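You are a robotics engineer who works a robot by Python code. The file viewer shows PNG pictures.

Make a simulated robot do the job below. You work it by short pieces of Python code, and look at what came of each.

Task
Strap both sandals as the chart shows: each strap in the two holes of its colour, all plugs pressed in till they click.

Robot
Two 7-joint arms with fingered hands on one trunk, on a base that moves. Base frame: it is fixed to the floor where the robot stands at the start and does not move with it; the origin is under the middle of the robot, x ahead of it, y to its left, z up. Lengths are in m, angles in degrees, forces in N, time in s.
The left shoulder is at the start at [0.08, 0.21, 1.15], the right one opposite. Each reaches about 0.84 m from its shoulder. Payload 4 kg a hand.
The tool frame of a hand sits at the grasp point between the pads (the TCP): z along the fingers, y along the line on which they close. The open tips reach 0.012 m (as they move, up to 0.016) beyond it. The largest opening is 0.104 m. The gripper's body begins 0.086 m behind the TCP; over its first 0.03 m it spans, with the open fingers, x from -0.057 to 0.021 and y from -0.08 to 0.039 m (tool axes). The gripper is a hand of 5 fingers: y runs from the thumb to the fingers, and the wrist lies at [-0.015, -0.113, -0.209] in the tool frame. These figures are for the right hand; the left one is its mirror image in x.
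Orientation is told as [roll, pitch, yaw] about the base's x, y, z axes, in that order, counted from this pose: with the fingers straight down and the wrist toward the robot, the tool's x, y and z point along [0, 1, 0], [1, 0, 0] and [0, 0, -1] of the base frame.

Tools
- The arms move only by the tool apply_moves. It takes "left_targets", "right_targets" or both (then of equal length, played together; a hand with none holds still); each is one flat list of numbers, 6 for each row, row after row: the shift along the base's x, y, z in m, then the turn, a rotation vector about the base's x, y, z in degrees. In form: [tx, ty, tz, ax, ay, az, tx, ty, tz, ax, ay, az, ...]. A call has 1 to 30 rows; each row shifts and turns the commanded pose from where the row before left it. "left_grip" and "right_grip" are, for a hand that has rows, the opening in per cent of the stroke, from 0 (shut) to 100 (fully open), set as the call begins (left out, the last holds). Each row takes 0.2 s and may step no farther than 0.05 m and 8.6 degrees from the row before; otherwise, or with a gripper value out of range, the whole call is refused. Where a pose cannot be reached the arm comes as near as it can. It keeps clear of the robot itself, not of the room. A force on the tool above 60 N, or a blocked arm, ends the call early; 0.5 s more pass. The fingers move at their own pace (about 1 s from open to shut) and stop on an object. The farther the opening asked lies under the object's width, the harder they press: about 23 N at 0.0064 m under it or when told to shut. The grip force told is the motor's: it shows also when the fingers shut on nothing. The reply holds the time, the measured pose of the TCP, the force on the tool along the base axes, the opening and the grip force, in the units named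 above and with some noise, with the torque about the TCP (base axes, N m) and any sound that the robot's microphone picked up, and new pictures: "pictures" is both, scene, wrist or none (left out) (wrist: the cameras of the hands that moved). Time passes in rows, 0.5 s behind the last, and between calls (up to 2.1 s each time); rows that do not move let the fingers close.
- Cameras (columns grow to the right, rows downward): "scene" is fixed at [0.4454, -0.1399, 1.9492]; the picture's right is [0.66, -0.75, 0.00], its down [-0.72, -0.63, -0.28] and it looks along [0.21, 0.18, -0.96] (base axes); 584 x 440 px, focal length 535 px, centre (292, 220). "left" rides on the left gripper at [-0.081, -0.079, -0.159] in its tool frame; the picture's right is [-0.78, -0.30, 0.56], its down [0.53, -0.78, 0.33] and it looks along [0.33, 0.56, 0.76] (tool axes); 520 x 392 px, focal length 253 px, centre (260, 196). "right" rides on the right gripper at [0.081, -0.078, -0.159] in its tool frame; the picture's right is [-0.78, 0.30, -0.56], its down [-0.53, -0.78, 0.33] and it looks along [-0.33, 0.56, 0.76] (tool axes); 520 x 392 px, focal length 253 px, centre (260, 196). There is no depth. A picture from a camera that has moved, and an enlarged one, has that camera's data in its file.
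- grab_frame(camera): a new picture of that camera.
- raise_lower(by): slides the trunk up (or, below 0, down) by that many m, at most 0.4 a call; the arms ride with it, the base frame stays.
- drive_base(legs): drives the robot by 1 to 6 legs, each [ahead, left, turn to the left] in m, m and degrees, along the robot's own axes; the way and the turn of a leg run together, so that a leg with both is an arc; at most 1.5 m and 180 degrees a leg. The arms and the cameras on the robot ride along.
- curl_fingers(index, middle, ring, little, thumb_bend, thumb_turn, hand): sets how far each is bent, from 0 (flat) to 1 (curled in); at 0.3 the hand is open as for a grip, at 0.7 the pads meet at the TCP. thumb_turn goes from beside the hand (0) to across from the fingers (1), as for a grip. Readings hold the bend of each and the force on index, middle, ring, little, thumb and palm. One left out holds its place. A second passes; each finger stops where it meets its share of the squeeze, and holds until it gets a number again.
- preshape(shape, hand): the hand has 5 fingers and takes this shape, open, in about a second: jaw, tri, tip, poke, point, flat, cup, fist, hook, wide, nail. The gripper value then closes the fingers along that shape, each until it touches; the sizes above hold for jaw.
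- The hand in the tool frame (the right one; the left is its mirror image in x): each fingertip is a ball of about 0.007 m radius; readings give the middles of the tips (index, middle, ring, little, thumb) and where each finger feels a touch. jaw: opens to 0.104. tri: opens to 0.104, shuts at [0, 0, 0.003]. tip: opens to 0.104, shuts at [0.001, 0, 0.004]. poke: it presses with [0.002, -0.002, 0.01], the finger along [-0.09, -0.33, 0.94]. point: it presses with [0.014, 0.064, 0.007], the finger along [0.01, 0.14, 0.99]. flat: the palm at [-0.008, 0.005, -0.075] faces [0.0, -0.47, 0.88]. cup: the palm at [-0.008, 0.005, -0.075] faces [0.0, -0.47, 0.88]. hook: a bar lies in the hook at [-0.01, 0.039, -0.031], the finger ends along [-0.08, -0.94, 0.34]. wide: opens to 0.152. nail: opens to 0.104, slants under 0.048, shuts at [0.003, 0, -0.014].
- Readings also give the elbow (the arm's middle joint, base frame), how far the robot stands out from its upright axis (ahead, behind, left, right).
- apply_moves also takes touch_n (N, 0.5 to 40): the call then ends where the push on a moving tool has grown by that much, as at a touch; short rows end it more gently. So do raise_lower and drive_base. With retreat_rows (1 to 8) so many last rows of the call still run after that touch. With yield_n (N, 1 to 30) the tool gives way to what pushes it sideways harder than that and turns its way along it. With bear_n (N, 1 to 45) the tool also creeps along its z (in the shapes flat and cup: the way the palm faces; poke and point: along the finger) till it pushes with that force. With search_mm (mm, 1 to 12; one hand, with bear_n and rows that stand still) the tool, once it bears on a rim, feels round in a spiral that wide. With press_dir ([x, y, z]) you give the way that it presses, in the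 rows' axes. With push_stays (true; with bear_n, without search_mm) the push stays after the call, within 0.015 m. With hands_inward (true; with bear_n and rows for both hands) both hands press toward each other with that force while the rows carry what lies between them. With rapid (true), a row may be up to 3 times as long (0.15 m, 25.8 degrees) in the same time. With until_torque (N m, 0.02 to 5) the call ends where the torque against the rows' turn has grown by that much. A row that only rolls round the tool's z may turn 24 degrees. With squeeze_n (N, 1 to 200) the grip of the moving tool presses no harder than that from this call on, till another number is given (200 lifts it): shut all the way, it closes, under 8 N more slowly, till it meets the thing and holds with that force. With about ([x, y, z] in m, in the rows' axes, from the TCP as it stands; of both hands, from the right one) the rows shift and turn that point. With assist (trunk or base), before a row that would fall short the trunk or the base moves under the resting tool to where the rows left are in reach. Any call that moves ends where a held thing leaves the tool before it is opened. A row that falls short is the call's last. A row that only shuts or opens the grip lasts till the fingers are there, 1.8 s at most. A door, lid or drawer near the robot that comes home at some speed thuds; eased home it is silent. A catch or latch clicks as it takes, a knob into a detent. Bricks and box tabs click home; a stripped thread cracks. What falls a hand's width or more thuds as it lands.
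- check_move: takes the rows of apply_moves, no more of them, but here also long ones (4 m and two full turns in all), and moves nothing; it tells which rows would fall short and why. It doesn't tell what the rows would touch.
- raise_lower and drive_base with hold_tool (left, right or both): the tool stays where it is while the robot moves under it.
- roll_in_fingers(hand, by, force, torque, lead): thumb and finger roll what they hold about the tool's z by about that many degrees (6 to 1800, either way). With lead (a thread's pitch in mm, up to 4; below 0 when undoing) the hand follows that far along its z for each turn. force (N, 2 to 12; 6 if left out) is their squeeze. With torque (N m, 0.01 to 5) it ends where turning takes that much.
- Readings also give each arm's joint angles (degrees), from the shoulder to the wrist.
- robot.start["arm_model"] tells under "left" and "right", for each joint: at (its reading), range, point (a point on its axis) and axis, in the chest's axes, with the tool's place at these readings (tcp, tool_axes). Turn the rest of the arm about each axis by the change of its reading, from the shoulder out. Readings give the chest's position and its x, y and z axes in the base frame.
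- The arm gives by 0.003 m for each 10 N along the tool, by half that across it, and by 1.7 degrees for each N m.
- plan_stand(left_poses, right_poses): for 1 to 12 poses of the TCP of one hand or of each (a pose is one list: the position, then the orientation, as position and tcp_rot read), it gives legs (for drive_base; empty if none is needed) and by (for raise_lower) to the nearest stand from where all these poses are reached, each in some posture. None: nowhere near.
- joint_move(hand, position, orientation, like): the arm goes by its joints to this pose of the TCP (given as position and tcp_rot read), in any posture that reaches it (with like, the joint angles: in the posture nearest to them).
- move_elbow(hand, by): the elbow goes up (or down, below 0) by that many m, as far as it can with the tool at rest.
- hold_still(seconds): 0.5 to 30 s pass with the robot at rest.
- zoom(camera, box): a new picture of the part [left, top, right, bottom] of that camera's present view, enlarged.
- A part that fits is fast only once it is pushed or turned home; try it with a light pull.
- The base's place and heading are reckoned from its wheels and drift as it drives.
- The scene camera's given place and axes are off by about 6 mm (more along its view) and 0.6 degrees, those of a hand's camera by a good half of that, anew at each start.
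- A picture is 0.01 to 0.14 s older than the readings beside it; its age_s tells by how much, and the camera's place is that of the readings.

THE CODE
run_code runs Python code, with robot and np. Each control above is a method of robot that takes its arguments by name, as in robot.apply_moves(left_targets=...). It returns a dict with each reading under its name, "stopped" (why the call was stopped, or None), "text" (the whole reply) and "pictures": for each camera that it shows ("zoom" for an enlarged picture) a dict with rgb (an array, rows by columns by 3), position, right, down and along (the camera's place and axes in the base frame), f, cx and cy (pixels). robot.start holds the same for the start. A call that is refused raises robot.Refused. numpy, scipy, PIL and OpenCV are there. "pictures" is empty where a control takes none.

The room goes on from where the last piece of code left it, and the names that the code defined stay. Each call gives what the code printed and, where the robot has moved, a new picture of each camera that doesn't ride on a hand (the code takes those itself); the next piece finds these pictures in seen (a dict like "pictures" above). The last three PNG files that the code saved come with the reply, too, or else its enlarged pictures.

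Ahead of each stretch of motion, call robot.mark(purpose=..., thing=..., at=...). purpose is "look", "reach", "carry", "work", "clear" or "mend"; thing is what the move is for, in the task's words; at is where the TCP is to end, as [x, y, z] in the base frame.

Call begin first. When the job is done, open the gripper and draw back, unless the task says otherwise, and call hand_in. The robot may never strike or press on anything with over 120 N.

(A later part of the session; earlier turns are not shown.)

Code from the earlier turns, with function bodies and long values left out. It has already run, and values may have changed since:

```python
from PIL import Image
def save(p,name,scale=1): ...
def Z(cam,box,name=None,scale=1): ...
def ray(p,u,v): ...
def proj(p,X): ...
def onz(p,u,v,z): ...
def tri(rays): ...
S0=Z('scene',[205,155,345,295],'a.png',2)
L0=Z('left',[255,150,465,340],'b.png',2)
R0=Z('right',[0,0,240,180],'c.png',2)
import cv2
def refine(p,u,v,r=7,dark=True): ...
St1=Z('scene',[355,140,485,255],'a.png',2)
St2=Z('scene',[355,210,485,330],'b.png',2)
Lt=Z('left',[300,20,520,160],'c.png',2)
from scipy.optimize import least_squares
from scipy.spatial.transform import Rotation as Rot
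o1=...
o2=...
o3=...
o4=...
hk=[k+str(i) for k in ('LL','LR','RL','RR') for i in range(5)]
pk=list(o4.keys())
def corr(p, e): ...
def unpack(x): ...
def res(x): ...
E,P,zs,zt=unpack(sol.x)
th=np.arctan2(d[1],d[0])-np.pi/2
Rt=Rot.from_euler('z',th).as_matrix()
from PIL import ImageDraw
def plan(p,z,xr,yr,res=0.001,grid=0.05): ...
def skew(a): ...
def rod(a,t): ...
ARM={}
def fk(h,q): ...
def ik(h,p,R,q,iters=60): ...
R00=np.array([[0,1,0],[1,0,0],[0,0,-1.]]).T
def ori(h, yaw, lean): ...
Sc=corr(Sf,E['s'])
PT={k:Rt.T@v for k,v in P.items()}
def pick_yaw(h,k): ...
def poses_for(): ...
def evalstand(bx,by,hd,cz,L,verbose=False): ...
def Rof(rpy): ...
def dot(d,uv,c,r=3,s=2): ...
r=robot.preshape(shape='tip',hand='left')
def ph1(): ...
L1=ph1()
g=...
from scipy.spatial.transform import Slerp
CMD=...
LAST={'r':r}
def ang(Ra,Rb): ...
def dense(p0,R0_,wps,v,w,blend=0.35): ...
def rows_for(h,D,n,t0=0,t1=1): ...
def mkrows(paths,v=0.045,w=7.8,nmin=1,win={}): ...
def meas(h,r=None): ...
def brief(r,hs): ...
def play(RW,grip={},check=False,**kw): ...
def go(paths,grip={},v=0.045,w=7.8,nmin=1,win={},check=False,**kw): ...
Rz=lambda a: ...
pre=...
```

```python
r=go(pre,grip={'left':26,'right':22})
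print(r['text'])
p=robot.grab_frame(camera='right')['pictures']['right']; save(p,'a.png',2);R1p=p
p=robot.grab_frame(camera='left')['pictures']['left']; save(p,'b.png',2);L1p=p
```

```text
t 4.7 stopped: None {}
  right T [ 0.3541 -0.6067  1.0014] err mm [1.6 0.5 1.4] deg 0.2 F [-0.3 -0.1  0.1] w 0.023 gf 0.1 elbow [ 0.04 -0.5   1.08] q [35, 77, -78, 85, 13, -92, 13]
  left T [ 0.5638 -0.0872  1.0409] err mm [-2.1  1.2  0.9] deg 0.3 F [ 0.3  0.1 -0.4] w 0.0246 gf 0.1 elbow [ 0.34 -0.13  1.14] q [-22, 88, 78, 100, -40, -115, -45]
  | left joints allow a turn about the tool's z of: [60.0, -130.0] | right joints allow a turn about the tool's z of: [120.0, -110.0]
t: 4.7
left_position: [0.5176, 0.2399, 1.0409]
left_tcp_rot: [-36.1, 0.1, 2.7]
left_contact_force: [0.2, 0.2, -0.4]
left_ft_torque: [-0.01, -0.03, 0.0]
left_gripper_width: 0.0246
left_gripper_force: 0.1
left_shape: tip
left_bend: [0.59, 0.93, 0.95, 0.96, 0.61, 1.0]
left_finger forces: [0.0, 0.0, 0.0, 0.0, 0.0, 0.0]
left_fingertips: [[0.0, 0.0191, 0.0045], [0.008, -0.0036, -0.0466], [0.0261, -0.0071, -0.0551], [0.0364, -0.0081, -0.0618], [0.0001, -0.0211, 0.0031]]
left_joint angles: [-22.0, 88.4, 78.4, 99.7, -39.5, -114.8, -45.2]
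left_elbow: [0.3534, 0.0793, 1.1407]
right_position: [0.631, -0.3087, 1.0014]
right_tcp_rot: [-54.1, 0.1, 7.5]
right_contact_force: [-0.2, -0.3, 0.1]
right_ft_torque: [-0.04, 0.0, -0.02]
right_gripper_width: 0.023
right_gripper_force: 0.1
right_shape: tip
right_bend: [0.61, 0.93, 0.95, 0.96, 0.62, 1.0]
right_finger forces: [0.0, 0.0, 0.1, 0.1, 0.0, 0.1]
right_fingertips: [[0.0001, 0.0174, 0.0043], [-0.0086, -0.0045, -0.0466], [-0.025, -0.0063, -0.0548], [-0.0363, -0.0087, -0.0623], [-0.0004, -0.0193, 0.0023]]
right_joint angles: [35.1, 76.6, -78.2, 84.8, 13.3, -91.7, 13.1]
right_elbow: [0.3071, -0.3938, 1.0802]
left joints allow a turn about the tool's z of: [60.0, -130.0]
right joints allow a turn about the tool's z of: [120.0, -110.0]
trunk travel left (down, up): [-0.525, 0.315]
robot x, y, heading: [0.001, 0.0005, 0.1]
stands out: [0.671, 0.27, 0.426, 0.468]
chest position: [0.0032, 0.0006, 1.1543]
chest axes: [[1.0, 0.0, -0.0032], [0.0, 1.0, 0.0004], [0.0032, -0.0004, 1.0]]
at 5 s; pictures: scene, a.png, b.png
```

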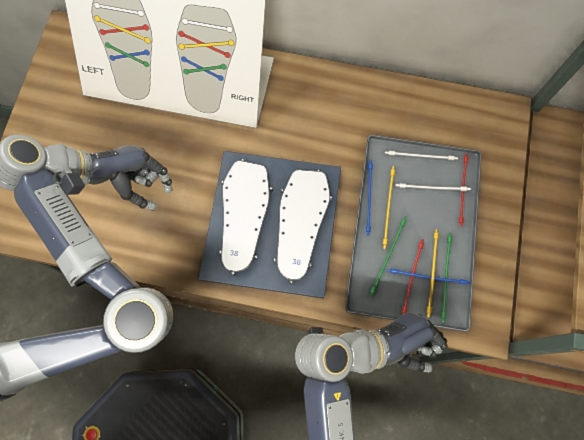

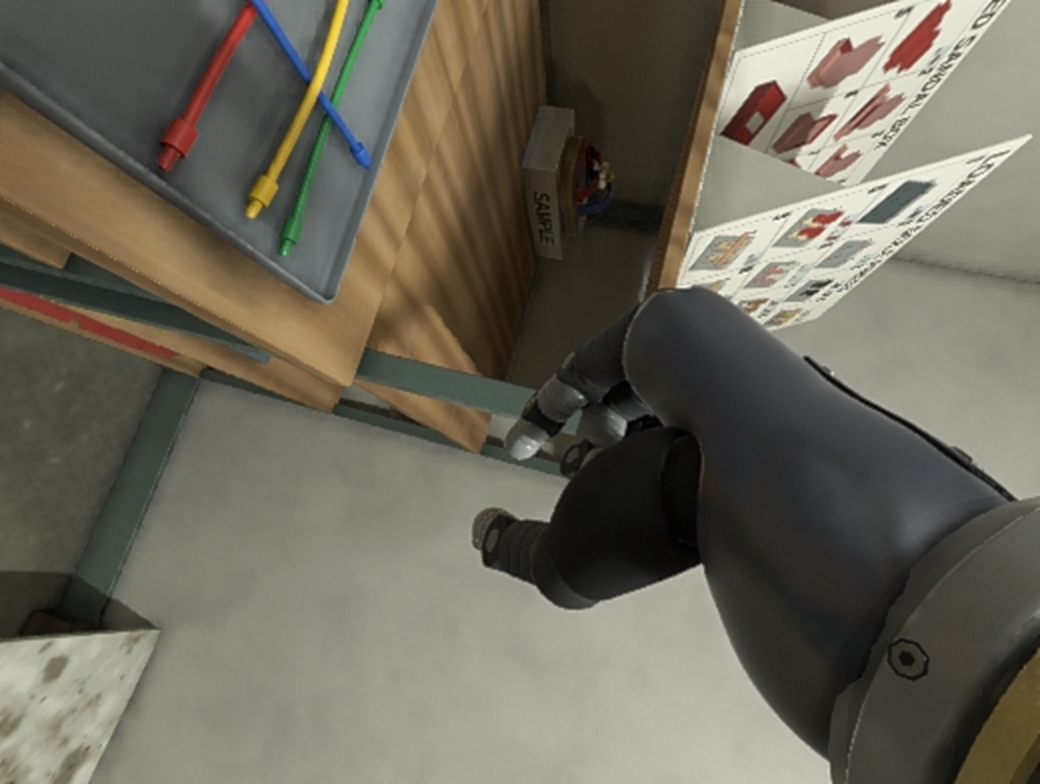

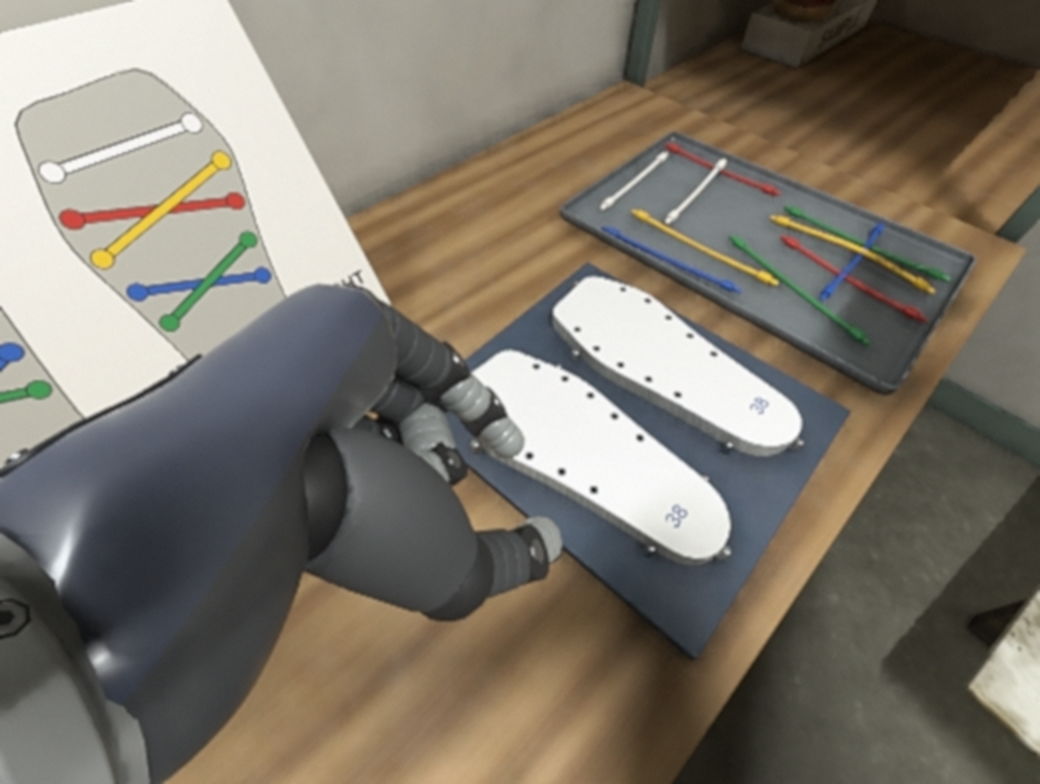

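```python
def track(h,q,poses,c,Rb,k=0.0,qr=None,W=None):
    a=ARM[h];q=q.copy();out=[]
    W=np.ones(7) if W is None else W
    for p,R in poses:
        p=Rb.T@(p-c);R=Rb.T@R
        for it in range(8):
            x,Rx,pts,axs=fk(h,q)
            e=np.r_[p-x,0.3*Rot.from_matrix(R@Rx.T).as_rotvec()]
            J=np.vstack([np.cross(axs,x-pts).T,0.3*axs.T])*W
            for rep in range(2):
                Jp=J.T@np.linalg.inv(J@J.T+1e-5*np.eye(6)); dq=W*(Jp@e)
                if k and it==0: dq=dq+(np.eye(7)-Jp@J)@(k*(qr-q))
                lim=((q+dq<a['rng'][:,0])|(q+dq>a['rng'][:,1]))&((np.abs(q-a['rng'][:,0])<1e-3)|(np.abs(q-a['rng'][:,1])<1e-3))
                if not lim.any(): break
                J=J*(~lim)
            n=np.abs(dq).max()
            if n>0.3:dq*=0.3/n
            q=np.clip(q+dq,a['rng'][:,0],a['rng'][:,1])
        x,Rx,pts,axs=fk(h,q)
        out.append((q.copy(),np.linalg.norm(np.r_[p-x,0.3*Rot.from_matrix(R@Rx.T).as_rotvec()]),Rb@pts[3]+c,Rb@pts[5]+c))
    return out
def interp(a,b,n=12):
    S=Slerp([0,1],Rot.from_matrix([a[1],b[1]]))
    return [(a[0]+(b[0]-a[0])*t,S(t).as_matrix()) for t in np.linspace(0,1,n+1)[1:]]
c0=np.array([0.0032,0,1.152])
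for h,p0 in (('right',[0.5014,-0.3279,1.1142]),('left',[0.585,0.1136,1.1415])):
    for k in (0,0.02,0.05):
        o=track(h,ARM[h]['q0'],interp((np.array(p0),R00),pre[h][0],18),c0,np.eye(3),k,ARM[h]['q0'])[-1]
        print(h,k,np.degrees(o[0]).round(0),round(o[1],4),o[2].round(3))
    print('  real',r[h+'_joint angles'],r[h+'_elbow'])
def swivel(h,p,R,c,Rb,q):
    res=[]
    q=track(h,q,[(p,R)]*4,c,Rb)[-1][0]
    for sgn in (1,-1):
        qq=q.copy();prev=None
        for i in range(30):
            x,Rx,pts,axs=fk(h,qq);J=np.vstack([np.cross(axs,x-pts).T,axs.T]);n=np.linalg.svd(J)[2][-1]
            if prev is None: n=n*sgn
            elif n@prev<0:n=-n
            prev=n
            q2=qq+0.2*n
            if (q2<ARM[h]['rng'][:,0]).any() or (q2>ARM[h]['rng'][:,1]).any(): break
            o=track(h,q2,[(p,R)],c,Rb)[-1];qq=o[0];res.append((sgn*(i+1),o))
    res.sort(key=lambda t:t[0]);return [o for _,o in res]
cs=np.array([0.10,-0.33,1.154]);Rs=Rz(-3)
qr=np.radians(r['right_joint angles'])
for n,p,R in (('W2b',PT['W2b'],ori('right',4,-54)),('RR0',PT['RR0']+(0,0,.01),ori('right',0,36)),('RR4',PT['RR4']+(0,0,.01),ori('right',0,36)),('B RR2',PT['RR2']+(0.0,-0.03,.06),ori('right',0,-50)),('B2b',PT['B2b'],ori('right',0,-54))):
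    print(n)
    for o in swivel('right',p,R,cs,Rs,qr)[::3]: print('   ',np.degrees(o[0]).round(0),o[2].round(2))
```

```text
right 0 [ 34.  73. -74.  84.   9. -92.   9.] 0.0 [ 0.305 -0.384  1.059]
right 0.02 [ 34.  73. -74.  84.   9. -92.  10.] 0.0 [ 0.305 -0.384  1.06 ]
right 0.05 [ 34.  73. -74.  84.  10. -92.  10.] 0.0 [ 0.305 -0.385  1.061]
  real [35.1, 76.6, -78.2, 84.8, 13.3, -91.7, 13.1] [0.3071, -0.3938, 1.0802]
left 0 [ -22.   86.   77.   99.  -37. -115.  -42.] 0.0 [0.35  0.081 1.128]
left 0.02 [ -22.   86.   77.   99.  -37. -115.  -42.] 0.0 [0.35  0.081 1.128]
left 0.05 [ -22.   86.   77.   99.  -37. -115.  -42.] 0.0 [0.35  0.081 1.128]
  real [-22.0, 88.4, 78.4, 99.7, -39.5, -114.8, -45.2] [0.3534, 0.0793, 1.1407]
W2b
    [ -37.   80.  114.   67. -159.   -7.    6.] [ 0.4  -0.36  1.11]
    [ -39.   77.  109.   67. -132.   -9.  -15.] [ 0.39 -0.36  1.09]
    [ -40.   70.   99.   67. -106.  -16.  -31.] [ 0.38 -0.36  1.05]
    [-40.  58.  80.  67. -85. -28. -34.] [ 0.35 -0.38  0.99]
    [-34.  45.  56.  67. -69. -41. -29.] [ 0.33 -0.42  0.94]
    [-22.  38.  30.  67. -57. -51. -22.] [ 0.32 -0.48  0.91]
    [ -6.  35.   4.  67. -47. -58. -15.] [ 0.32 -0.53  0.9 ]
    [  9.  37. -23.  68. -37. -64.  -7.] [ 0.32 -0.59  0.9 ]
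    [ 23.  43. -49.  68. -25. -70.   3.] [ 0.33 -0.64  0.93]
    [ 31.  54. -74.  68. -10. -74.  16.] [ 0.35 -0.69  0.97]
    [  31.   72. -102.   68.   13.  -73.   35.] [ 0.39 -0.72  1.07]
    [  26.   86. -123.   68.   30.  -68.   49.] [ 0.42 -0.7   1.14]
    [  16.   96. -145.   68.   46.  -59.   62.] [ 0.44 -0.65  1.2 ]
RR0
    [-31. 107. 143.  83. -54. -49. -71.] [ 0.41 -0.4   1.26]
    [-42.  95. 122.  83. -43. -62. -58.] [ 0.39 -0.34  1.19]
    [-49.  79. 103.  83. -29. -72. -43.] [ 0.36 -0.32  1.1 ]
    [-50.  62.  84.  83. -14. -78. -26.] [ 0.33 -0.34  1.01]
    [-45.  47.  63.  83.   1. -80. -10.] [ 0.32 -0.39  0.95]
    [-32.  37.  39.  83.  13. -78.   3.] [ 0.31 -0.45  0.91]
    [-16.  32.  13.  83.  23. -75.  13.] [ 0.31 -0.51  0.89]
    [  2.  32. -13.  83.  31. -71.  22.] [ 0.31 -0.56  0.89]
    [ 19.  37. -39.  83.  39. -64.  32.] [ 0.32 -0.62  0.91]
    [ 34.  52. -71.  83.  52. -51.  47.] [ 0.34 -0.7   0.97]
    [ 37.  69. -91.  83.  62. -37.  60.] [ 0.37 -0.74  1.05]
    [  34.   86. -110.   83.   69.  -21.   75.] [ 0.39 -0.74  1.14]
    [  28.   98. -126.   83.   63.   -9.   96.] [ 0.41 -0.71  1.21]
    [  25.  101. -132.   83.   43.   -5.  122.] [ 0.42 -0.69  1.23]
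    [  23.  103. -135.   83.   20.   -4.  147.] [ 0.42 -0.68  1.24]
RR4
    [-44. 111. 141. 108. -38. -59. -85.] [ 0.37 -0.35  1.28]
    [-57.  97. 124. 108. -31. -70. -67.] [ 0.33 -0.29  1.2 ]
    [-66.  78. 109. 108. -22. -79. -48.] [ 0.28 -0.27  1.1 ]
    [-71.  58.  96. 108.  -9. -85. -28.] [ 0.24 -0.3   1.  ]
    [-70.  39.  81. 108.   3. -86.  -9.] [ 0.22 -0.37  0.92]
    [-59.  23.  60. 108.  13. -83.   7.] [ 0.21 -0.44  0.88]
    [-40.  16.  35. 108.  19. -81.  17.] [ 0.21 -0.49  0.86]
    [-19.  14.   9. 108.  22. -78.  22.] [ 0.22 -0.53  0.86]
    [  4.  14. -16. 108.  25. -76.  27.] [ 0.22 -0.55  0.86]
    [ 25.  18. -42. 108.  29. -73.  34.] [ 0.23 -0.59  0.86]
    [ 47.  32. -73. 108.  35. -64.  49.] [ 0.25 -0.67  0.9 ]
    [ 51.  51. -90. 108.  40. -53.  66.] [ 0.29 -0.74  0.97]
    [  48.   70. -104.  108.   40.  -40.   87.] [ 0.33 -0.78  1.06]
    [  42.   86. -115.  108.   32.  -30.  112.] [ 0.36 -0.77  1.14]
    [  36.   98. -125.  108.   18.  -24.  138.] [ 0.39 -0.74  1.21]
    [  29.  106. -134.  108.    1.  -22.  164.] [ 0.4  -0.71  1.25]
B RR2
    [  -5.   82.  -97.   74.   33. -111.   52.] [ 0.46 -0.55  1.12]
    [  -9.   95. -115.   74.   54. -102.   63.] [ 0.46 -0.53  1.19]
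    [ -17.  106. -136.   74.   73.  -90.   69.] [ 0.44 -0.49  1.25]
B2b
    [ 105.    3. -112.  112.  -45.  -70.  -15.] [ 0.14 -0.56  0.86]
    [ 85.  14. -99. 112. -39. -77.  -6.] [ 0.15 -0.62  0.86]
    [  74.   35. -104.  112.  -27.  -89.   12.] [ 0.19 -0.72  0.91]
    [  62.   61. -115.  112.   -6.  -97.   38.] [ 0.26 -0.79  1.02]
    [  52.   78. -125.  112.   10.  -96.   58.] [ 0.32 -0.79  1.11]
    [  39.   93. -138.  112.   24.  -90.   77.] [ 0.38 -0.75  1.19]
at 5 s; pictures: none, as the robot has not moved
```

```python
POST=np.array([0.404,-0.805])
def postd(e):
    return np.hypot(np.linalg.norm(e[:2]-POST),max(0,e[2]-1.087))
def wristT(h,p,R): return p+R@np.array([-0.015 if h=='right' else 0.015,-0.113,-0.209])
def worst_elbow(h,p,R,c,Rb):
    s=c+Rb@np.array([0.0765,-0.2087 if h=='right' else 0.2113,0]);w=wristT(h,p,R);d=np.linalg.norm(w-s)
    if d>0.6: return d,1
    n=(w-s)/d;u=np.cross(n,[0,0,1]);u/=np.linalg.norm(u);v=np.cross(n,u);rad=np.sqrt(0.3007**2-d*d/4)
    return d,min(postd((s+w)/2+rad*(np.cos(a)*u+np.sin(a)*v)) for a in np.linspace(0,6.28,40))
def ph1():
    L=[]
    for k in ['R1a','Y2a']: L.append(('pick '+k,'left',PT[k],ori('left',pick_yaw('left',k),-54)))
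    for k in ['W2b','B2b','G1a']: L.append(('pick '+k,'right',PT[k],ori('right',pick_yaw('right',k),-54)))
    for k in ['RL0','RL2','RL4']: L.append(('ins '+k,'left',PT[k]+(0,0,.01),ori('left',0,36)))
    for k in ['RR0','RR2','RR4']: L.append(('ins '+k,'right',PT[k]+(0,0,.01),ori('right',0,36)))
    for k in ['RR1']: L.append(('B '+k,'right',PT[k]+(0.01,-0.03,.06),ori('right',15,-50)))
    for k in ['RL0','RL4']: L.append(('B '+k,'left',PT[k]+(0,0.035,.06),ori('left',0,-50)))
    return L
L1=ph1();print([n for n,_,_,_ in L1])
for bx,by,hd,cz in ((0.10,-0.34,-28,1.155),(0.10,-0.36,-24,1.155),(0.09,-0.37,-25,1.155),(0.09,-0.38,-27,1.19),(0.10,-0.38,-20,1.155)):
    c=np.array([bx,by,cz]);print(bx,by,hd,cz,evalstand(bx,by,hd,cz,L1).round(0).astype(int).tolist())
    o=[worst_elbow(h,p,R,c,Rz(hd)) for n,h,p,R in L1]
    print('    dist',[round(a,2) for a,b in o]); print('    post',[round(b,2) for a,b in o])
print(evalstand(0.10,-0.36,-24,1.155,L1,True))
```

```text
['pick R1a', 'pick Y2a', 'pick W2b', 'pick B2b', 'pick G1a', 'ins RL0', 'ins RL2', 'ins RL4', 'ins RR0', 'ins RR2', 'ins RR4', 'B RR1', 'B RL0', 'B RL4']
0.1 -0.34 -28 1.155 [28, 64, 29, 29, 65, 26, 26, 19, 52, 60, 56, 30, 31, 22]
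    dist [np.float64(0.57), np.float64(0.42), np.float64(0.57), np.float64(0.39), np.float64(0.43), np.float64(0.33), np.float64(0.28), np.float64(0.23), np.float64(0.52), np.float64(0.46), np.float64(0.41), np.float64(0.52), np.float64(0.39), np.float64(0.32)]
    post [np.float64(0.35), np.float64(0.37), np.float64(0.17), np.float64(0.13), np.float64(0.15), np.float64(0.37), np.float64(0.36), np.float64(0.35), np.float64(0.13), np.float64(0.12), np.float64(0.12), np.float64(0.25), np.float64(0.34), np.float64(0.4)]
0.1 -0.36 -24 1.155 [27, 63, 36, 27, 61, 25, 25, 21, 57, 60, 55, 27, 32, 21]
    dist [np.float64(0.57), np.float64(0.42), np.float64(0.55), np.float64(0.38), np.float64(0.41), np.float64(0.34), np.float64(0.29), np.float64(0.24), np.float64(0.5), np.float64(0.45), np.float64(0.4), np.float64(0.52), np.float64(0.4), np.float64(0.32)]
    post [np.float64(0.35), np.float64(0.36), np.float64(0.14), np.float64(0.1), np.float64(0.13), np.float64(0.37), np.float64(0.36), np.float64(0.35), np.float64(0.11), np.float64(0.1), np.float64(0.1), np.float64(0.24), np.float64(0.33), np.float64(0.39)]
0.09 -0.37 -25 1.155 [29, 62, 29, 25, 64, 24, 23, 23, 51, 61, 57, 30, 32, 22]
    dist [np.float64(0.57), np.float64(0.41), np.float64(0.57), np.float64(0.39), np.float64(0.42), np.float64(0.35), np.float64(0.3), np.float64(0.25), np.float64(0.52), np.float64(0.47), np.float64(0.42), np.float64(0.54), np.float64(0.4), np.float64(0.31)]
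    post [np.float64(0.34), np.float64(0.35), np.float64(0.15), np.float64(0.11), np.float64(0.13), np.float64(0.37), np.float64(0.36), np.float64(0.34), np.float64(0.12), np.float64(0.1), np.float64(0.1), np.float64(0.25), np.float64(0.32), np.float64(0.38)]
0.09 -0.38 -27 1.19 [30, 62, 15, 29, 67, 28, 29, 22, 44, 63, 63, 35, 33, 17]
    dist [np.float64(0.57), np.float64(0.42), np.float64(0.59), np.float64(0.42), np.float64(0.44), np.float64(0.36), np.float64(0.31), np.float64(0.26), np.float64(0.54), np.float64(0.49), np.float64(0.44), np.float64(0.56), np.float64(0.39), np.float64(0.31)]
    post [np.float64(0.33), np.float64(0.33), np.float64(0.18), np.float64(0.11), np.float64(0.14), np.float64(0.37), np.float64(0.36), np.float64(0.34), np.float64(0.13), np.float64(0.11), np.float64(0.11), np.float64(0.27), np.float64(0.31), np.float64(0.36)]
0.1 -0.38 -20 1.155 [26, 63, 42, 25, 57, 24, 23, 24, 61, 59, 54, 25, 32, 21]
    dist [np.float64(0.57), np.float64(0.42), np.float64(0.54), np.float64(0.37), np.float64(0.39), np.float64(0.35), np.float64(0.3), np.float64(0.25), np.float64(0.49), np.float64(0.44), np.float64(0.39), np.float64(0.52), np.float64(0.4), np.float64(0.32)]
    post [np.float64(0.34), np.float64(0.35), np.float64(0.11), np.float64(0.08), np.float64(0.12), np.float64(0.37), np.float64(0.36), np.float64(0.34), np.float64(0.08), np.float64(0.07), np.float64(0.07), np.float64(0.23), np.float64(0.33), np.float64(0.38)]
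pick R1a left err 0.0000 margin 27 [-21.  57.   4.  29.  -0. -25. -70.] elbow [ 0.43 -0.37  0.98] wrist [ 0.65 -0.57  0.98]
pick Y2a left err 0.0000 margin 63 [-38.  23.   6.  84. -16. -46. -51.] elbow [ 0.3  -0.29  0.87] wrist [ 0.46 -0.52  0.98]
pick W2b right err 0.0000 margin 36 [-10.  64. -70.  38.  -4. -64.  20.] elbow [ 0.34 -0.66  1.02] wrist [ 0.61 -0.53  0.98]
pick B2b right err 0.0000 margin 27 [ 20.  31. -72.  94. -30. -88.   8.] elbow [ 0.18 -0.7   0.9 ] wrist [ 0.42 -0.53  0.98]
pick G1a right err 0.0000 margin 61 [ 30.  43. -78.  86.  43. -34. -68.] elbow [ 0.19 -0.76  0.93] wrist [ 0.45 -0.62  0.98]
ins RL0 left err 0.0000 margin 25 [-20.  29.  62. 104.  16. -90.  -5.] elbow [ 0.34 -0.31  0.89] wrist [ 0.57 -0.17  1.03]
ins RL2 left err 0.0000 margin 25 [-26.  15.  64. 115.  25. -90.   3.] elbow [ 0.29 -0.26  0.86] wrist [ 0.51 -0.17  1.03]
ins RL4 left err 0.0000 margin 21 [-65.  18. 106. 126.  24. -92.  -2.] elbow [ 0.24 -0.3   0.87] wrist [ 0.46 -0.17  1.03]
ins RR0 right err 0.0000 margin 57 [-10.  54. -48.  59.  50. -51.  34.] elbow [ 0.31 -0.66  0.97] wrist [ 0.57 -0.52  1.03]
ins RR2 right err 0.0000 margin 60 [ -3.  47. -52.  75.  43. -55.  42.] elbow [ 0.28 -0.67  0.94] wrist [ 0.51 -0.52  1.03]
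ins RR4 right err 0.0000 margin 55 [  2.  40. -57.  89.  36. -60.  49.] elbow [ 0.24 -0.68  0.92] wrist [ 0.46 -0.5   1.03]
B RR1 right err 0.0000 margin 27 [-31.  74. -78.  52.  11. -88.  27.] elbow [ 0.37 -0.56  1.07] wrist [ 0.52 -0.3   1.07]
B RL0 left err 0.0000 margin 32 [-40.  39.  41.  90. -77. -83. -12.] elbow [ 0.32 -0.36  0.91] wrist [ 0.57 -0.43  1.07]
B RL4 left err 0.0000 margin 21 [-65.  28.  51. 109. -81. -94. -12.] elbow [ 0.24 -0.33  0.89] wrist [ 0.46 -0.42  1.07]
[27.33186003 63.11656379 36.1666968  26.69476429 60.57348127 24.9320772
 24.78938267 21.26110346 56.60846802 59.51696774 55.28515648 27.1805276
 31.57416942 21.35846561]
at 5 s; pictures: none, as the robot has not moved
```

```python
pre={'right':[(np.array([0.70,-0.01,0.99]),Rz(27)@ori('right',pick_yaw('right','W2b'),-54))],
     'left':[(np.array([0.41,0.40,1.0]),Rz(27)@ori('left',-20,36))]}
c=go(pre,check=True)
for h in pre:
    o=track(h,np.radians(r[h+'_joint angles']),interp(CMD[h],pre[h][0],18),c0,np.eye(3))[-1]
    print(h,np.degrees(o[0]).round(0),round(o[1],4),o[2].round(3),o[3].round(3))
```

```text
9 rows: every row is in reach
left fingertips at the last pose, as now bent (base frame): [[0.428, 0.401, 0.997], [0.399, 0.435, 1.033], [0.394, 0.452, 1.03], [0.392, 0.465, 1.029], [0.387, 0.396, 0.998]]
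right fingertips at the last pose, as now bent (base frame): [[0.717, -0.003, 0.989], [0.679, 0.016, 1.026], [0.678, 0.012, 1.044], [0.677, 0.011, 1.057], [0.685, -0.022, 0.99]]
right [ -7.  81. -78.  52.  15. -77.  12.] 0.0 [ 0.375 -0.194  1.1  ] [0.52  0.068 1.125]
left [   9.  102.   99.   97.  -64. -115.  -80.] 0.0 [0.372 0.239 1.216] [0.281 0.52  1.16 ]
at 5 s; pictures: scene
```

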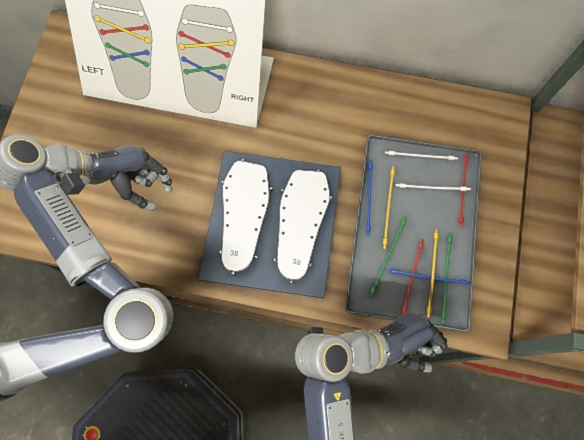

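```python
cs=np.array([0.09,-0.355,1.154]);Rs=Rz(-27)
ql=np.radians(r['left_joint angles'])
for n,p,R in (('wait',np.array([0.62,-0.17,1.0]),ori('left',-20,36)),('wait2',np.array([0.62,-0.15,0.97]),ori('left',-25,20)),('B RL0',PT['RL0']+(0,0.035,.06),ori('left',0,-50)),('RL0',PT['RL0']+(0,0,.01),ori('left',0,25)),('R1a',PT['R1a'],ori('left',-91,-54))):
    print(n)
    q,e,m,_=ik('left',Rs.T@(p-cs),Rs.T@R,np.radians([0,50,-40,100,0,-60,0]))
    for o in swivel('left',p,R,cs,Rs,q)[::3]: print('   ',np.degrees(o[0]).round(0),o[2].round(2))
```

```text
wait
    [  74.   44.  -19.   98.   72. -111.    6.] [ 0.38 -0.06  0.92]
    [ 94.  54. -49.  98.  89. -93.  10.] [0.33 0.02 0.97]
    [104.  68. -68.  98. 104. -76.   8.] [0.3  0.07 1.04]
wait2
    [  76.   43.  -24.  102.   63. -111.   -7.] [ 0.37 -0.05  0.92]
    [ 96.  55. -53. 102.  80. -93.  -0.] [0.33 0.03 0.97]
    [105.  70. -71. 102.  94. -76.   0.] [0.29 0.08 1.05]
B RL0
    [ -50.   95.  113.   90. -163.  -32.   20.] [ 0.3  -0.5   1.19]
    [ -53.   84.  102.   90. -138.  -37.    4.] [ 0.28 -0.5   1.13]
    [ -55.   70.   88.   90. -115.  -49.   -9.] [ 0.28 -0.48  1.05]
    [-51.  55.  71.  90. -96. -64. -14.] [ 0.28 -0.44  0.98]
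    [-42.  42.  49.  90. -82. -79. -13.] [ 0.31 -0.39  0.92]
    [-20.  34.  17.  90. -66. -94.  -9.] [ 0.35 -0.32  0.89]
    [  -2.   33.   -9.   90.  -55. -102.   -4.] [ 0.38 -0.27  0.89]
    [  15.   37.  -33.   90.  -43. -110.    3.] [ 0.42 -0.23  0.9 ]
RL0
    [ -5. 116. 142. 106. -49. -48. -90.] [ 0.47 -0.35  1.3 ]
    [-18. 103. 123. 106. -44. -62. -75.] [ 0.45 -0.42  1.23]
    [-27.  85. 107. 106. -35. -75. -58.] [ 0.42 -0.45  1.13]
    [-30.  65.  93. 106. -23. -84. -40.] [ 0.38 -0.44  1.03]
    [-28.  46.  77. 106.  -9. -89. -22.] [ 0.36 -0.39  0.94]
    [-18.  31.  57. 106.   3. -90.  -6.] [ 0.34 -0.32  0.89]
    [ -1.  23.  32. 106.  12. -89.   5.] [ 0.34 -0.26  0.87]
    [ 20.  20.   7. 106.  18. -87.  13.] [ 0.34 -0.21  0.87]
    [ 48.  22. -27. 106.  24. -83.  23.] [ 0.34 -0.16  0.87]
    [ 67.  29. -52. 106.  31. -78.  32.] [ 0.35 -0.1   0.88]
    [ 79.  43. -74. 106.  39. -69.  45.] [ 0.36 -0.03  0.93]
    [ 82.  62. -91. 106.  46. -56.  61.] [0.39 0.03 1.01]
    [  79.   82. -105.  106.   50.  -41.   79.] [0.42 0.05 1.12]
    [  73.   98. -119.  106.   46.  -28.  101.] [0.45 0.02 1.21]
    [  65.  109. -130.  106.   32.  -19.  126.] [ 0.46 -0.02  1.26]
    [  59.  115. -139.  106.   14.  -16.  152.] [ 0.47 -0.05  1.29]
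R1a
    [ -25.   84.  145.   30.  -41.  -10. -169.] [ 0.43 -0.45  1.14]
    [ -30.   79.  121.   30.  -40.  -14. -146.] [ 0.4  -0.46  1.11]
    [ -32.   73.   95.   30.  -33.  -18. -126.] [ 0.38 -0.46  1.07]
    [ -31.   66.   69.   30.  -24.  -22. -108.] [ 0.38 -0.44  1.02]
    [-27.  60.  41.  30. -13. -24. -91.] [ 0.39 -0.41  0.99]
    [-20.  57.  14.  30.  -3. -25. -76.] [ 0.42 -0.38  0.98]
    [-12.  57. -15.  30.   7. -25. -60.] [ 0.44 -0.35  0.98]
    [ -6.  60. -42.  30.  17. -23. -45.] [ 0.47 -0.33  0.99]
    [ -1.  68. -79.  30.  30. -20. -22.] [ 0.51 -0.31  1.04]
    [  -1.   75. -105.   30.   38.  -16.   -3.] [ 0.52 -0.32  1.08]
    [  -4.   81. -129.   30.   42.  -11.   19.] [ 0.52 -0.34  1.12]
at 5 s; pictures: none, as the robot has not moved
```

```python
def rpy(R): return Rot.from_matrix(R@R00.T).as_euler('xyz',degrees=True)
pw=Rs.T@(np.array([0.62,-0.17,1.0])-cs)+c0; Rw=Rs.T@ori('left',-20,30)
qw=track('left',np.radians([94,54,-49,98,89,-93,10]),[(pw,Rw)]*3,c0,np.eye(3))[-1][0]
print(pw,rpy(Rw),np.degrees(qw).round(0))
for t in np.linspace(0,1,9):
    x,Rx,pts,_=fk('left',ql+(qw-ql)*t); print((Rt.T@(x+c0)).round(2),'elbow',(Rt.T@(pts[3]+c0)).round(2),'wrist',(Rt.T@(pts[5]+c0)).round(2))
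```

```text
[0.39144522 0.40545117 0.998     ] [-30.   0.   7.] [ 94.  56. -50. 101.  86. -93.  10.]
[ 0.56 -0.08  1.04] elbow [ 0.34 -0.13  1.14] wrist [0.53 0.09 1.2 ]
[0.64 0.   1.11] elbow [ 0.4  -0.08  1.11] wrist [0.52 0.16 1.26]
[0.67 0.07 1.19] elbow [ 0.44 -0.01  1.09] wrist [0.5  0.19 1.3 ]
[0.68 0.11 1.23] elbow [0.46 0.06 1.06] wrist [0.48 0.21 1.33]
[0.67 0.12 1.24] elbow [0.46 0.14 1.04] wrist [0.48 0.21 1.33]
[0.67 0.12 1.2 ] elbow [0.44 0.21 1.02] wrist [0.48 0.22 1.32]
[0.65 0.12 1.14] elbow [0.4  0.27 1.  ] wrist [0.49 0.23 1.29]
[0.61 0.12 1.06] elbow [0.35 0.32 0.99] wrist [0.5  0.25 1.23]
[0.55 0.12 1.  ] elbow [0.29 0.35 0.97] wrist [0.5  0.28 1.17]
at 5 s; pictures: none, as the robot has not moved
```

```python
def fl(a): return [float(x) for x in a]
def jmove(h,p,R,like=None):
    a=dict(hand=h,position=fl(p),orientation=fl(rpy(R)))
    if like is not None: a['like']=fl(like)
    r=robot.joint_move(**a); CMD[h]=[np.array(p,float),R.copy()]; brief(r,[h]); return r
robot.mark(purpose='reach',thing='white strap',at=fl(P['W2b']))
r=jmove('left',pw,Rw,np.degrees(qw))
r=go({'right':pre['right']})
print(r['stands out'])
```

```text
t 10.1 stopped: None {}
  left T [0.5507 0.1206 0.9979] err mm [ 0.1  0.1 -0.1] deg 0.3 F [ 0.2 -0.1  0.7] w 0.0246 gf 0.1 elbow [0.29 0.35 0.97] q [94, 55, -49, 101, 85, -94, 10]
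t 13.0 stopped: None {}
  right T [ 0.5765 -0.3965  0.991 ] err mm [-0.6 -0.2  1. ] deg 0.2 F [-0.2 -0.2  0.2] w 0.023 gf 0.0 elbow [ 0.2  -0.37  1.1 ] q [-6, 81, -78, 54, 15, -78, 13]
  | right joints allow a turn about the tool's z of: [70.0, -60.0]
[0.733, 0.27, 0.562, 0.279]
at 13 s; pictures: scene
```

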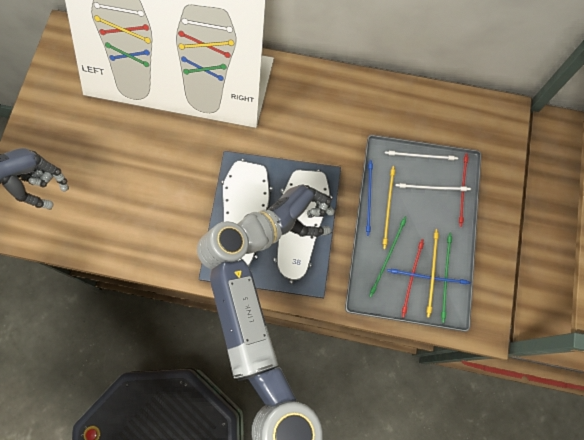

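```python
def G(cam): return robot.grab_frame(camera=cam)['pictures'][cam]
CID={'scene':'s','left':'l','right':'r'}
def zoom_at(cam,X,half=None,mag=6,full=None):
    full=full or G(cam); uv=proj(corr(full,E[CID[cam]]),X); Hh,Ww=full['rgb'].shape[:2]
    w=Ww/mag/2;h=Hh/mag/2
    u=np.clip(uv[0],w,Ww-w);v=np.clip(uv[1],h,Hh-h)
    return Z(cam,[float(u-w),float(v-h),float(u+w),float(v+h)])
def overlay(p,pts,s=2,col=(255,0,0)):
    im=Image.fromarray(np.asarray(p['rgb']).astype(np.uint8)); im=im.resize((int(im.width*s),int(im.height*s)),Image.LANCZOS); d=ImageDraw.Draw(im)
    for X in pts:
        u,v=proj(p,X)*s; d.line([(u-4,v),(u+4,v)],fill=col); d.line([(u,v-4),(u,v+4)],fill=col)
    return im
Rf=G('right');Lf=G('left')
overlay(corr(Rf,E['r']),P.values()).save('a.png');overlay(corr(Lf,E['l']),P.values()).save('b.png')
Lz=zoom_at('left',(P['LR2']+P['RL2'])/2,mag=3);overlay(corr(Lz,E['l']),P.values()).save('c.png')
Rz2=zoom_at('right',(P['RR1']),mag=2)
```

```text
at 13 s; pictures: a.png, b.png, c.png
```

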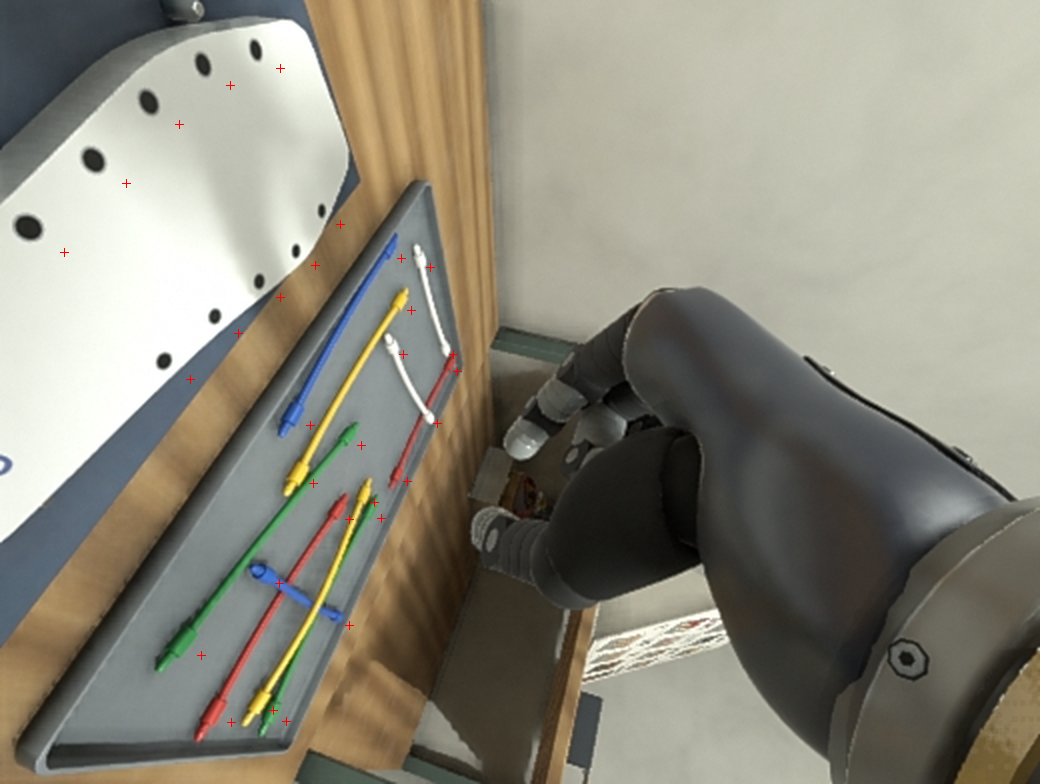

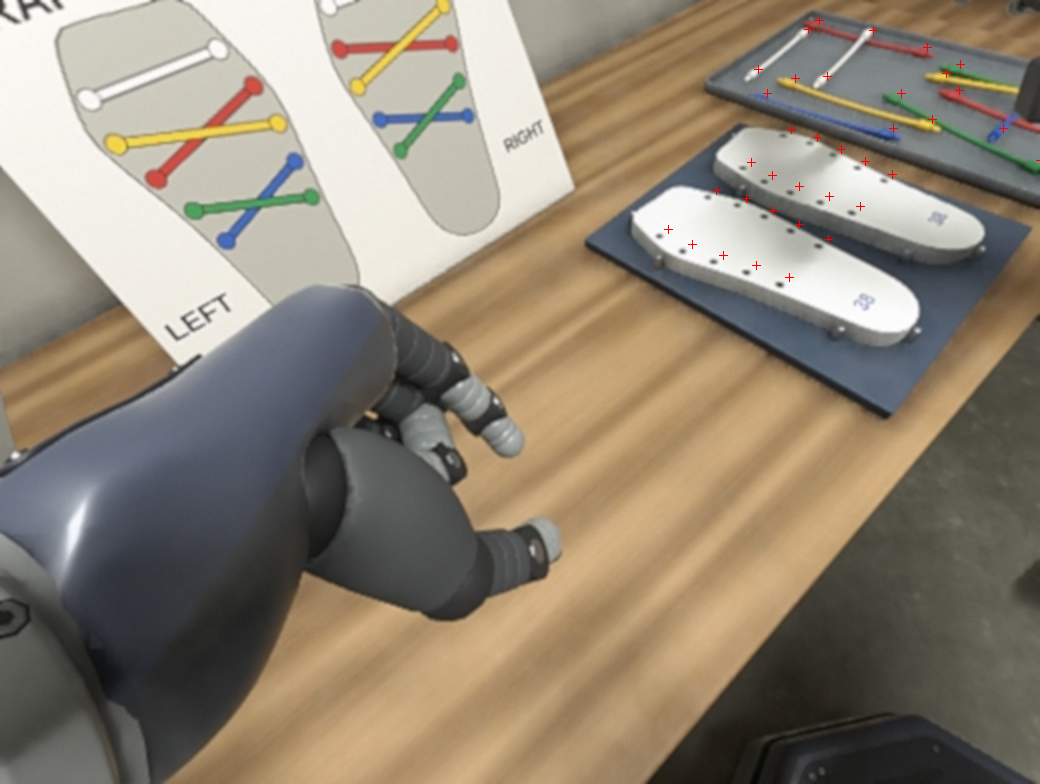

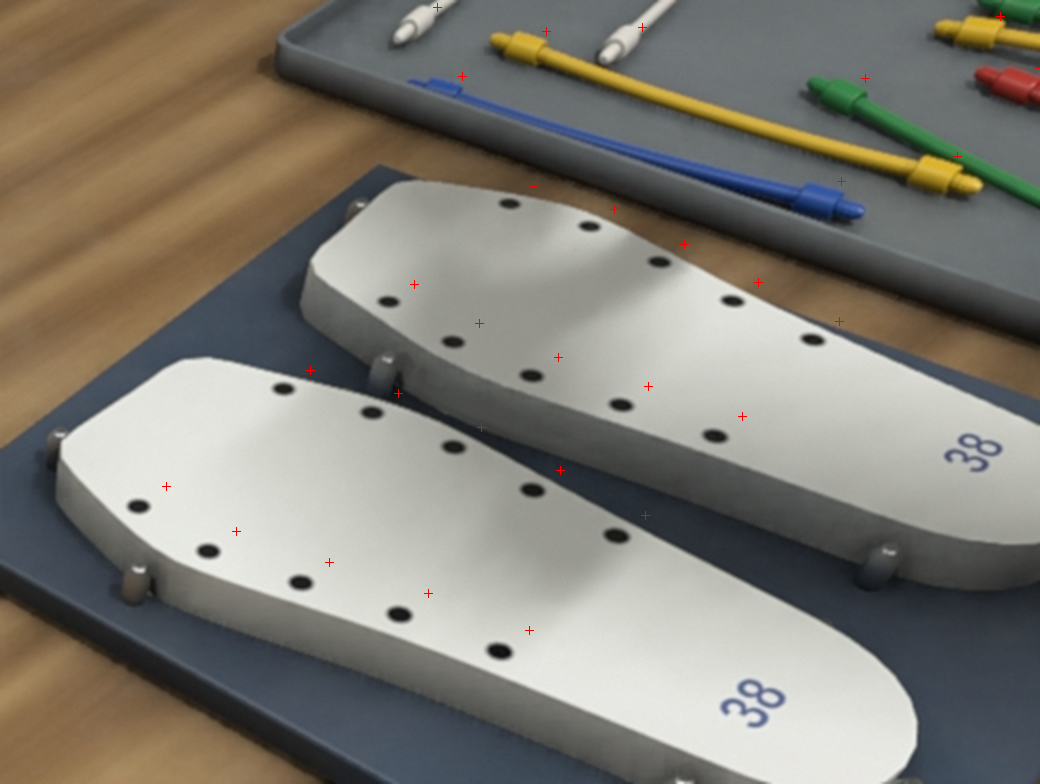

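```python
from scipy import ndimage as ndi
def dark_blobs(p,rpx):
    g=np.asarray(p['rgb']).astype(np.float32).mean(2)
    k=int(rpx*2.6)|1; k=max(k,5)
    bg=cv2.morphologyEx(cv2.GaussianBlur(g,(0,0),0.8),cv2.MORPH_CLOSE,cv2.getStructuringElement(cv2.MORPH_ELLIPSE,(k,k)))
    d=(bg-g)/np.maximum(bg,1); m=(d>0.35)&(bg>110)
    lab,n=ndi.label(m); out=[]
    for i,sl in enumerate(ndi.find_objects(lab)):
        mm=lab==i+1; A=mm.sum()
        if A<0.25*rpx**2 or A>5*rpx**2: continue
        md=ndi.binary_dilation(mm,iterations=2); w=np.clip(d/np.percentile(d[mm],80)-0.2,0,0.6)*md
        ring=ndi.binary_dilation(mm,iterations=4)&~ndi.binary_dilation(mm,iterations=2)
        if np.percentile(g[ring],15)<0.6*np.percentile(g[ring],85): continue
        v,u=ndi.center_of_mass(w); out.append((u+0.5,v+0.5,A))
    return np.array(out).reshape(-1,3)
def find_holes(p,cid,keys,PP,tol=0.004):
    q=corr(p,E[cid]);out={};cache={}
    for k in keys:
        X=PP[k]; z=(X-q['position'])@q['along']
        if z<0.03: continue
        uv=proj(q,X);Hh,Ww=p['rgb'].shape[:2]; rpx=0.0036*p['f']/z
        if not(rpx*1.5<uv[0]<Ww-rpx*1.5 and rpx*1.5<uv[1]<Hh-rpx*1.5): continue
        key=int(round(np.log(rpx)*3))
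        if key not in cache: cache[key]=dark_blobs(p,np.exp(key/3)*1.2)
        B=cache[key]
        if len(B)==0: continue
        d=np.linalg.norm(B[:,:2]-uv,axis=1);j=d.argmin()
        if d[j]<tol*p['f']/z: out[k]=B[j,:2]
    return out
P2={k:v-(0,0,0.011) for k,v in P.items()}
VIEWS=[] # dict(c,p,obs{k:(u,v)},sig,epoch,pose id)
def lite(p): return {k:v for k,v in p.items() if k!='rgb'}
def addview(c,p,o,sig,ep,pid): VIEWS.append(dict(c=c,p=lite(p),keys=list(o.keys()),uv=np.array([o[k] for k in o],float),sig=sig,ep=ep,pid=pid))
for c,p,pid in (('s',S0,None),('l',L0,'l0'),('r',R0,'r0')):
    o=find_holes(p,c,hk,P); print(c,len(o)); addview(c,p,o,0.25,0,pid)
for c,p,pid in (('l',L1p,'l1'),('l',Lz,'l2'),('r',Rf,'r2')):
    o=find_holes(p,c,hk,P2,0.008); print(c,len(o)); addview(c,p,o,0.25,0,pid)
for c,p,o,pid in (('s',St1,o1,None),('s',St2,o2,None),('l',Lt,o3,'l0'),('r',R0,o4,'r0')):
    addview(c,p,{k:(u/2+.25,v/2+.25) for k,(u,v) in o.items()},0.6,0,pid)
addview('l',Lz,{k:(u/2+.25,v/2+.25) for k,(u,v) in dict(Y1a=(524,49),Y1b=(935,175),G1a=(845,97),B1b=(817,201),Y2a=(978,33),W2a=(622,43),W1a=(417,21)).items()},0.8,0,'l2')
addview('r',Rf,{k:(u/2+.25,v/2+.25) for k,(u,v) in dict(B1b=(292,413),Y1b=(297,477),Y1a=(401,299),G1a=(347,436),G1b=(181,640),R2b=(211,714),Y2b=(258,703),Y2a=(363,491),R2a=(338,507),B2a=(265,574)).items()},0.8,0,'r2')
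addview('r',R1p,{k:(u/2+.25,v/2+.25) for k,(u,v) in dict(R2b=(180,137),Y2b=(263,191),G2b=(292,232),B2b=(358,151)).items()},0.6,0,'r1')
def bundle(verbose=True):
    global E,P,zs,zt,EP,PT,PERR
    pids=sorted({v['pid'] for v in VIEWS if v['pid']}); neps=max(v['ep'] for v in VIEWS)
    def unp(x):
        E_={'s':x[0:6],'l':x[6:12],'r':x[12:18]}; zs_,zt_=x[18],x[19]; P_={};j=20
        for k in hk: P_[k]=np.array([x[j],x[j+1],zs_]); j+=2
        for k in pk: P_[k]=np.array([x[j],x[j+1],zt_+x[j+2]]); j+=3
        pe={}
        for i in pids: pe[i]=x[j:j+6]; j+=6
        ep=[np.zeros(3)]
        for i in range(neps): ep.append(x[j:j+3]); j+=3
        return E_,P_,zs_,zt_,pe,ep
    def rs(x):
        E_,P_,zs_,zt_,pe,ep=unp(x); r=[]
        for v in VIEWS:
            X=np.array([P_[k] for k in v['keys']])
            if v['ep']: X=toep(X,ep[v['ep']])
            e=E_[v['c']]+(pe[v['pid']] if v['pid'] else 0)
            r.append(((proj(corr(v['p'],e),X)-v['uv'])/v['sig']).ravel())
        r.append(E_['s']/np.array([.004,.004,.008,.006,.006,.006]))
        for c in 'lr': r.append(E_[c]/np.array([.0025,.0025,.005,.004,.004,.004]))
        for i in pids: r.append(pe[i]/np.array([.0003,.0003,.0003,.001,.001,.001]))
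        for e in ep[1:]: r.append(e/np.array([.02,.02,.03]))
        r.append(np.array([(P_[k][2]-zt_)/(0.01 if k in('W2b','B2a','B2b') else 0.0003) for k in pk]))
        return np.concatenate(r)
    x0=list(E['s'])+list(E['l'])+list(E['r'])+[zs,zt]
    for k in hk: x0+=list(P[k][:2])
    for k in pk: x0+=list(P[k]-(0,0,zt))
    x0+=[0]*(6*len(pids)+3*neps)
    s=least_squares(rs,np.array(x0),x_scale=0.001,loss='soft_l1',f_scale=2)
    E,P,zs,zt,PERR,EP=unp(s.x); sd=np.sqrt(np.diag(np.linalg.inv(s.jac.T@s.jac)))
    PT={k:Rt.T@v for k,v in P.items()}
    if verbose:
        print('rms %.2f zs %.4f zt %.4f'%(np.sqrt((s.fun**2).mean()),zs,zt),'sd mm',(sd[18:22]*1000).round(1))
        for i,c in enumerate('slr'): print(c,(E[c][:3]*1000).round(1),np.degrees(E[c][3:]).round(2),'sd',(sd[6*i:6*i+3]*1000).round(1))
        print('pose errs',{i:((e[:3]*1000).round(1).tolist(),np.degrees(e[3:]).round(2).tolist()) for i,e in list(PERR.items())[-6:]})
        print('epochs',[(e*[1000,1000,57.3]).round(2) for e in EP[1:]])
C0=np.array([0.7,0.0,0])
def toep(X,e): return (np.array(X)-C0)@Rot.from_euler('z',e[2]).as_matrix().T+C0+np.array([e[0],e[1],0])
bundle()
for k in hk[::2]+pk[:4]: print(k,PT[k].round(4))
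```

```text
s 18
l 20
r 5
l 18
l 20
r 10
rms 0.60 zs 0.8534 zt 0.8303 sd mm [0.8 0.8 1.5 0.9]
s [  3.2   1.7 -16.5] [ 0.2   0.04 -0.47] sd [2.6 2.8 1.7]
l [ 2.5 -0.1  4.5] [ 0.09 -0.01 -0.02] sd [1.2 1.  1.3]
r [1.3 1.4 1.3] [-0.36 -0.1   0.2 ] sd [0.9 1.1 1.2]
pose errs {'l0': ([-0.1, -0.1, 0.0], [0.01, -0.06, -0.02]), 'l1': ([0.1, 0.2, -0.0], [-0.04, 0.03, 0.04]), 'l2': ([0.1, -0.0, 0.0], [0.04, 0.02, -0.02]), 'r0': ([-0.1, 0.2, -0.1], [-0.06, -0.03, 0.01]), 'r1': ([0.1, -0.1, -0.0], [0.01, 0.02, 0.03]), 'r2': ([0.0, -0.1, 0.1], [0.02, 0.01, -0.02])}
epochs []
LL0 [ 0.6901 -0.1752  0.8534]
LL2 [ 0.6338 -0.1777  0.8534]
LL4 [ 0.5775 -0.1887  0.8534]
LR1 [ 0.6616 -0.2573  0.8534]
LR3 [ 0.6053 -0.2546  0.8534]
RL0 [ 0.6901 -0.3115  0.8534]
RL2 [ 0.6338 -0.3038  0.8534]
RL4 [ 0.5775 -0.31    0.8534]
RR1 [ 0.6617 -0.39    0.8534]
RR3 [ 0.6054 -0.3774  0.8534]
W1a [ 0.8071 -0.5283  0.8304]
W1b [ 0.8144 -0.6644  0.8303]
W2a [ 0.7314 -0.5594  0.8302]
W2b [ 0.7415 -0.6946  0.8351]
at 13 s; pictures: none, as the robot has not moved
```

```python
def drive_to(bx,by,hdT):
    x,y,h=LAST['r']['robot x, y, heading']; d=(Rt@np.array([bx,by,0]))[:2]-(x,y); turn=hdT+np.degrees(th)-h
    t=np.radians(turn); k=(t/2)/np.sin(t/2) if abs(t)>1e-6 else 1
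    v=k*(Rz(-(h+turn/2))[:2,:2]@d)
    r=robot.drive_base(legs=[[float(v[0]),float(v[1]),float(turn)]])
    x2,y2,h2=r['robot x, y, heading']; Rr=Rz(h2-h)
    for hh in CMD: CMD[hh]=[Rr@(CMD[hh][0]-(x,y,0))+(x2,y2,0),Rr@CMD[hh][1]]
    brief(r,['left','right']); print('base T',(Rt.T@np.array([x2,y2,0])).round(4),h2-np.degrees(th),'chest',r['chest position']); return r
robot.mark(purpose='reach',thing='white strap',at=fl(P['W2b']))
r=drive_to(0.09,-0.355,-27)
Rf=G('right');Lf=G('left')
overlay(corr(Rf,E['r']),P.values()).save('a.png');overlay(corr(Lf,E['l']),P.values()).save('b.png')
```

```text
t 19.9 stopped: stopped in leg 1: the robot was blocked (the scanner: something stands in the base's way); the commanded pose is now the measured one {}
  left T [ 0.6262 -0.1513  0.9967] err mm [ 4.6  4.3 -1.3] deg 0.2 F [ 0.2 -0.1 -0.4] w 0.0246 gf 0.0 elbow [0.34 0.04 0.97] q [94, 55, -49, 101, 85, -94, 10]
  right T [ 0.7148 -0.6629  0.9915] err mm [3.8 2.4 1.5] deg 0.2 F [0.3 0.1 0.3] w 0.023 gf 0.1 elbow [ 0.34 -0.68  1.1 ] q [-6, 81, -78, 54, 15, -78, 13]
  | stops so far: 1 | stopped in leg 1: the robot was blocked (the scanner: something stands in the base's way); the commanded pose is now the measured one
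base T [ 0.0911 -0.3423  0.    ] -26.561815998439847 chest [0.2695, -0.2266, 1.1545]
at 20 s; pictures: scene, a.png, b.png
```

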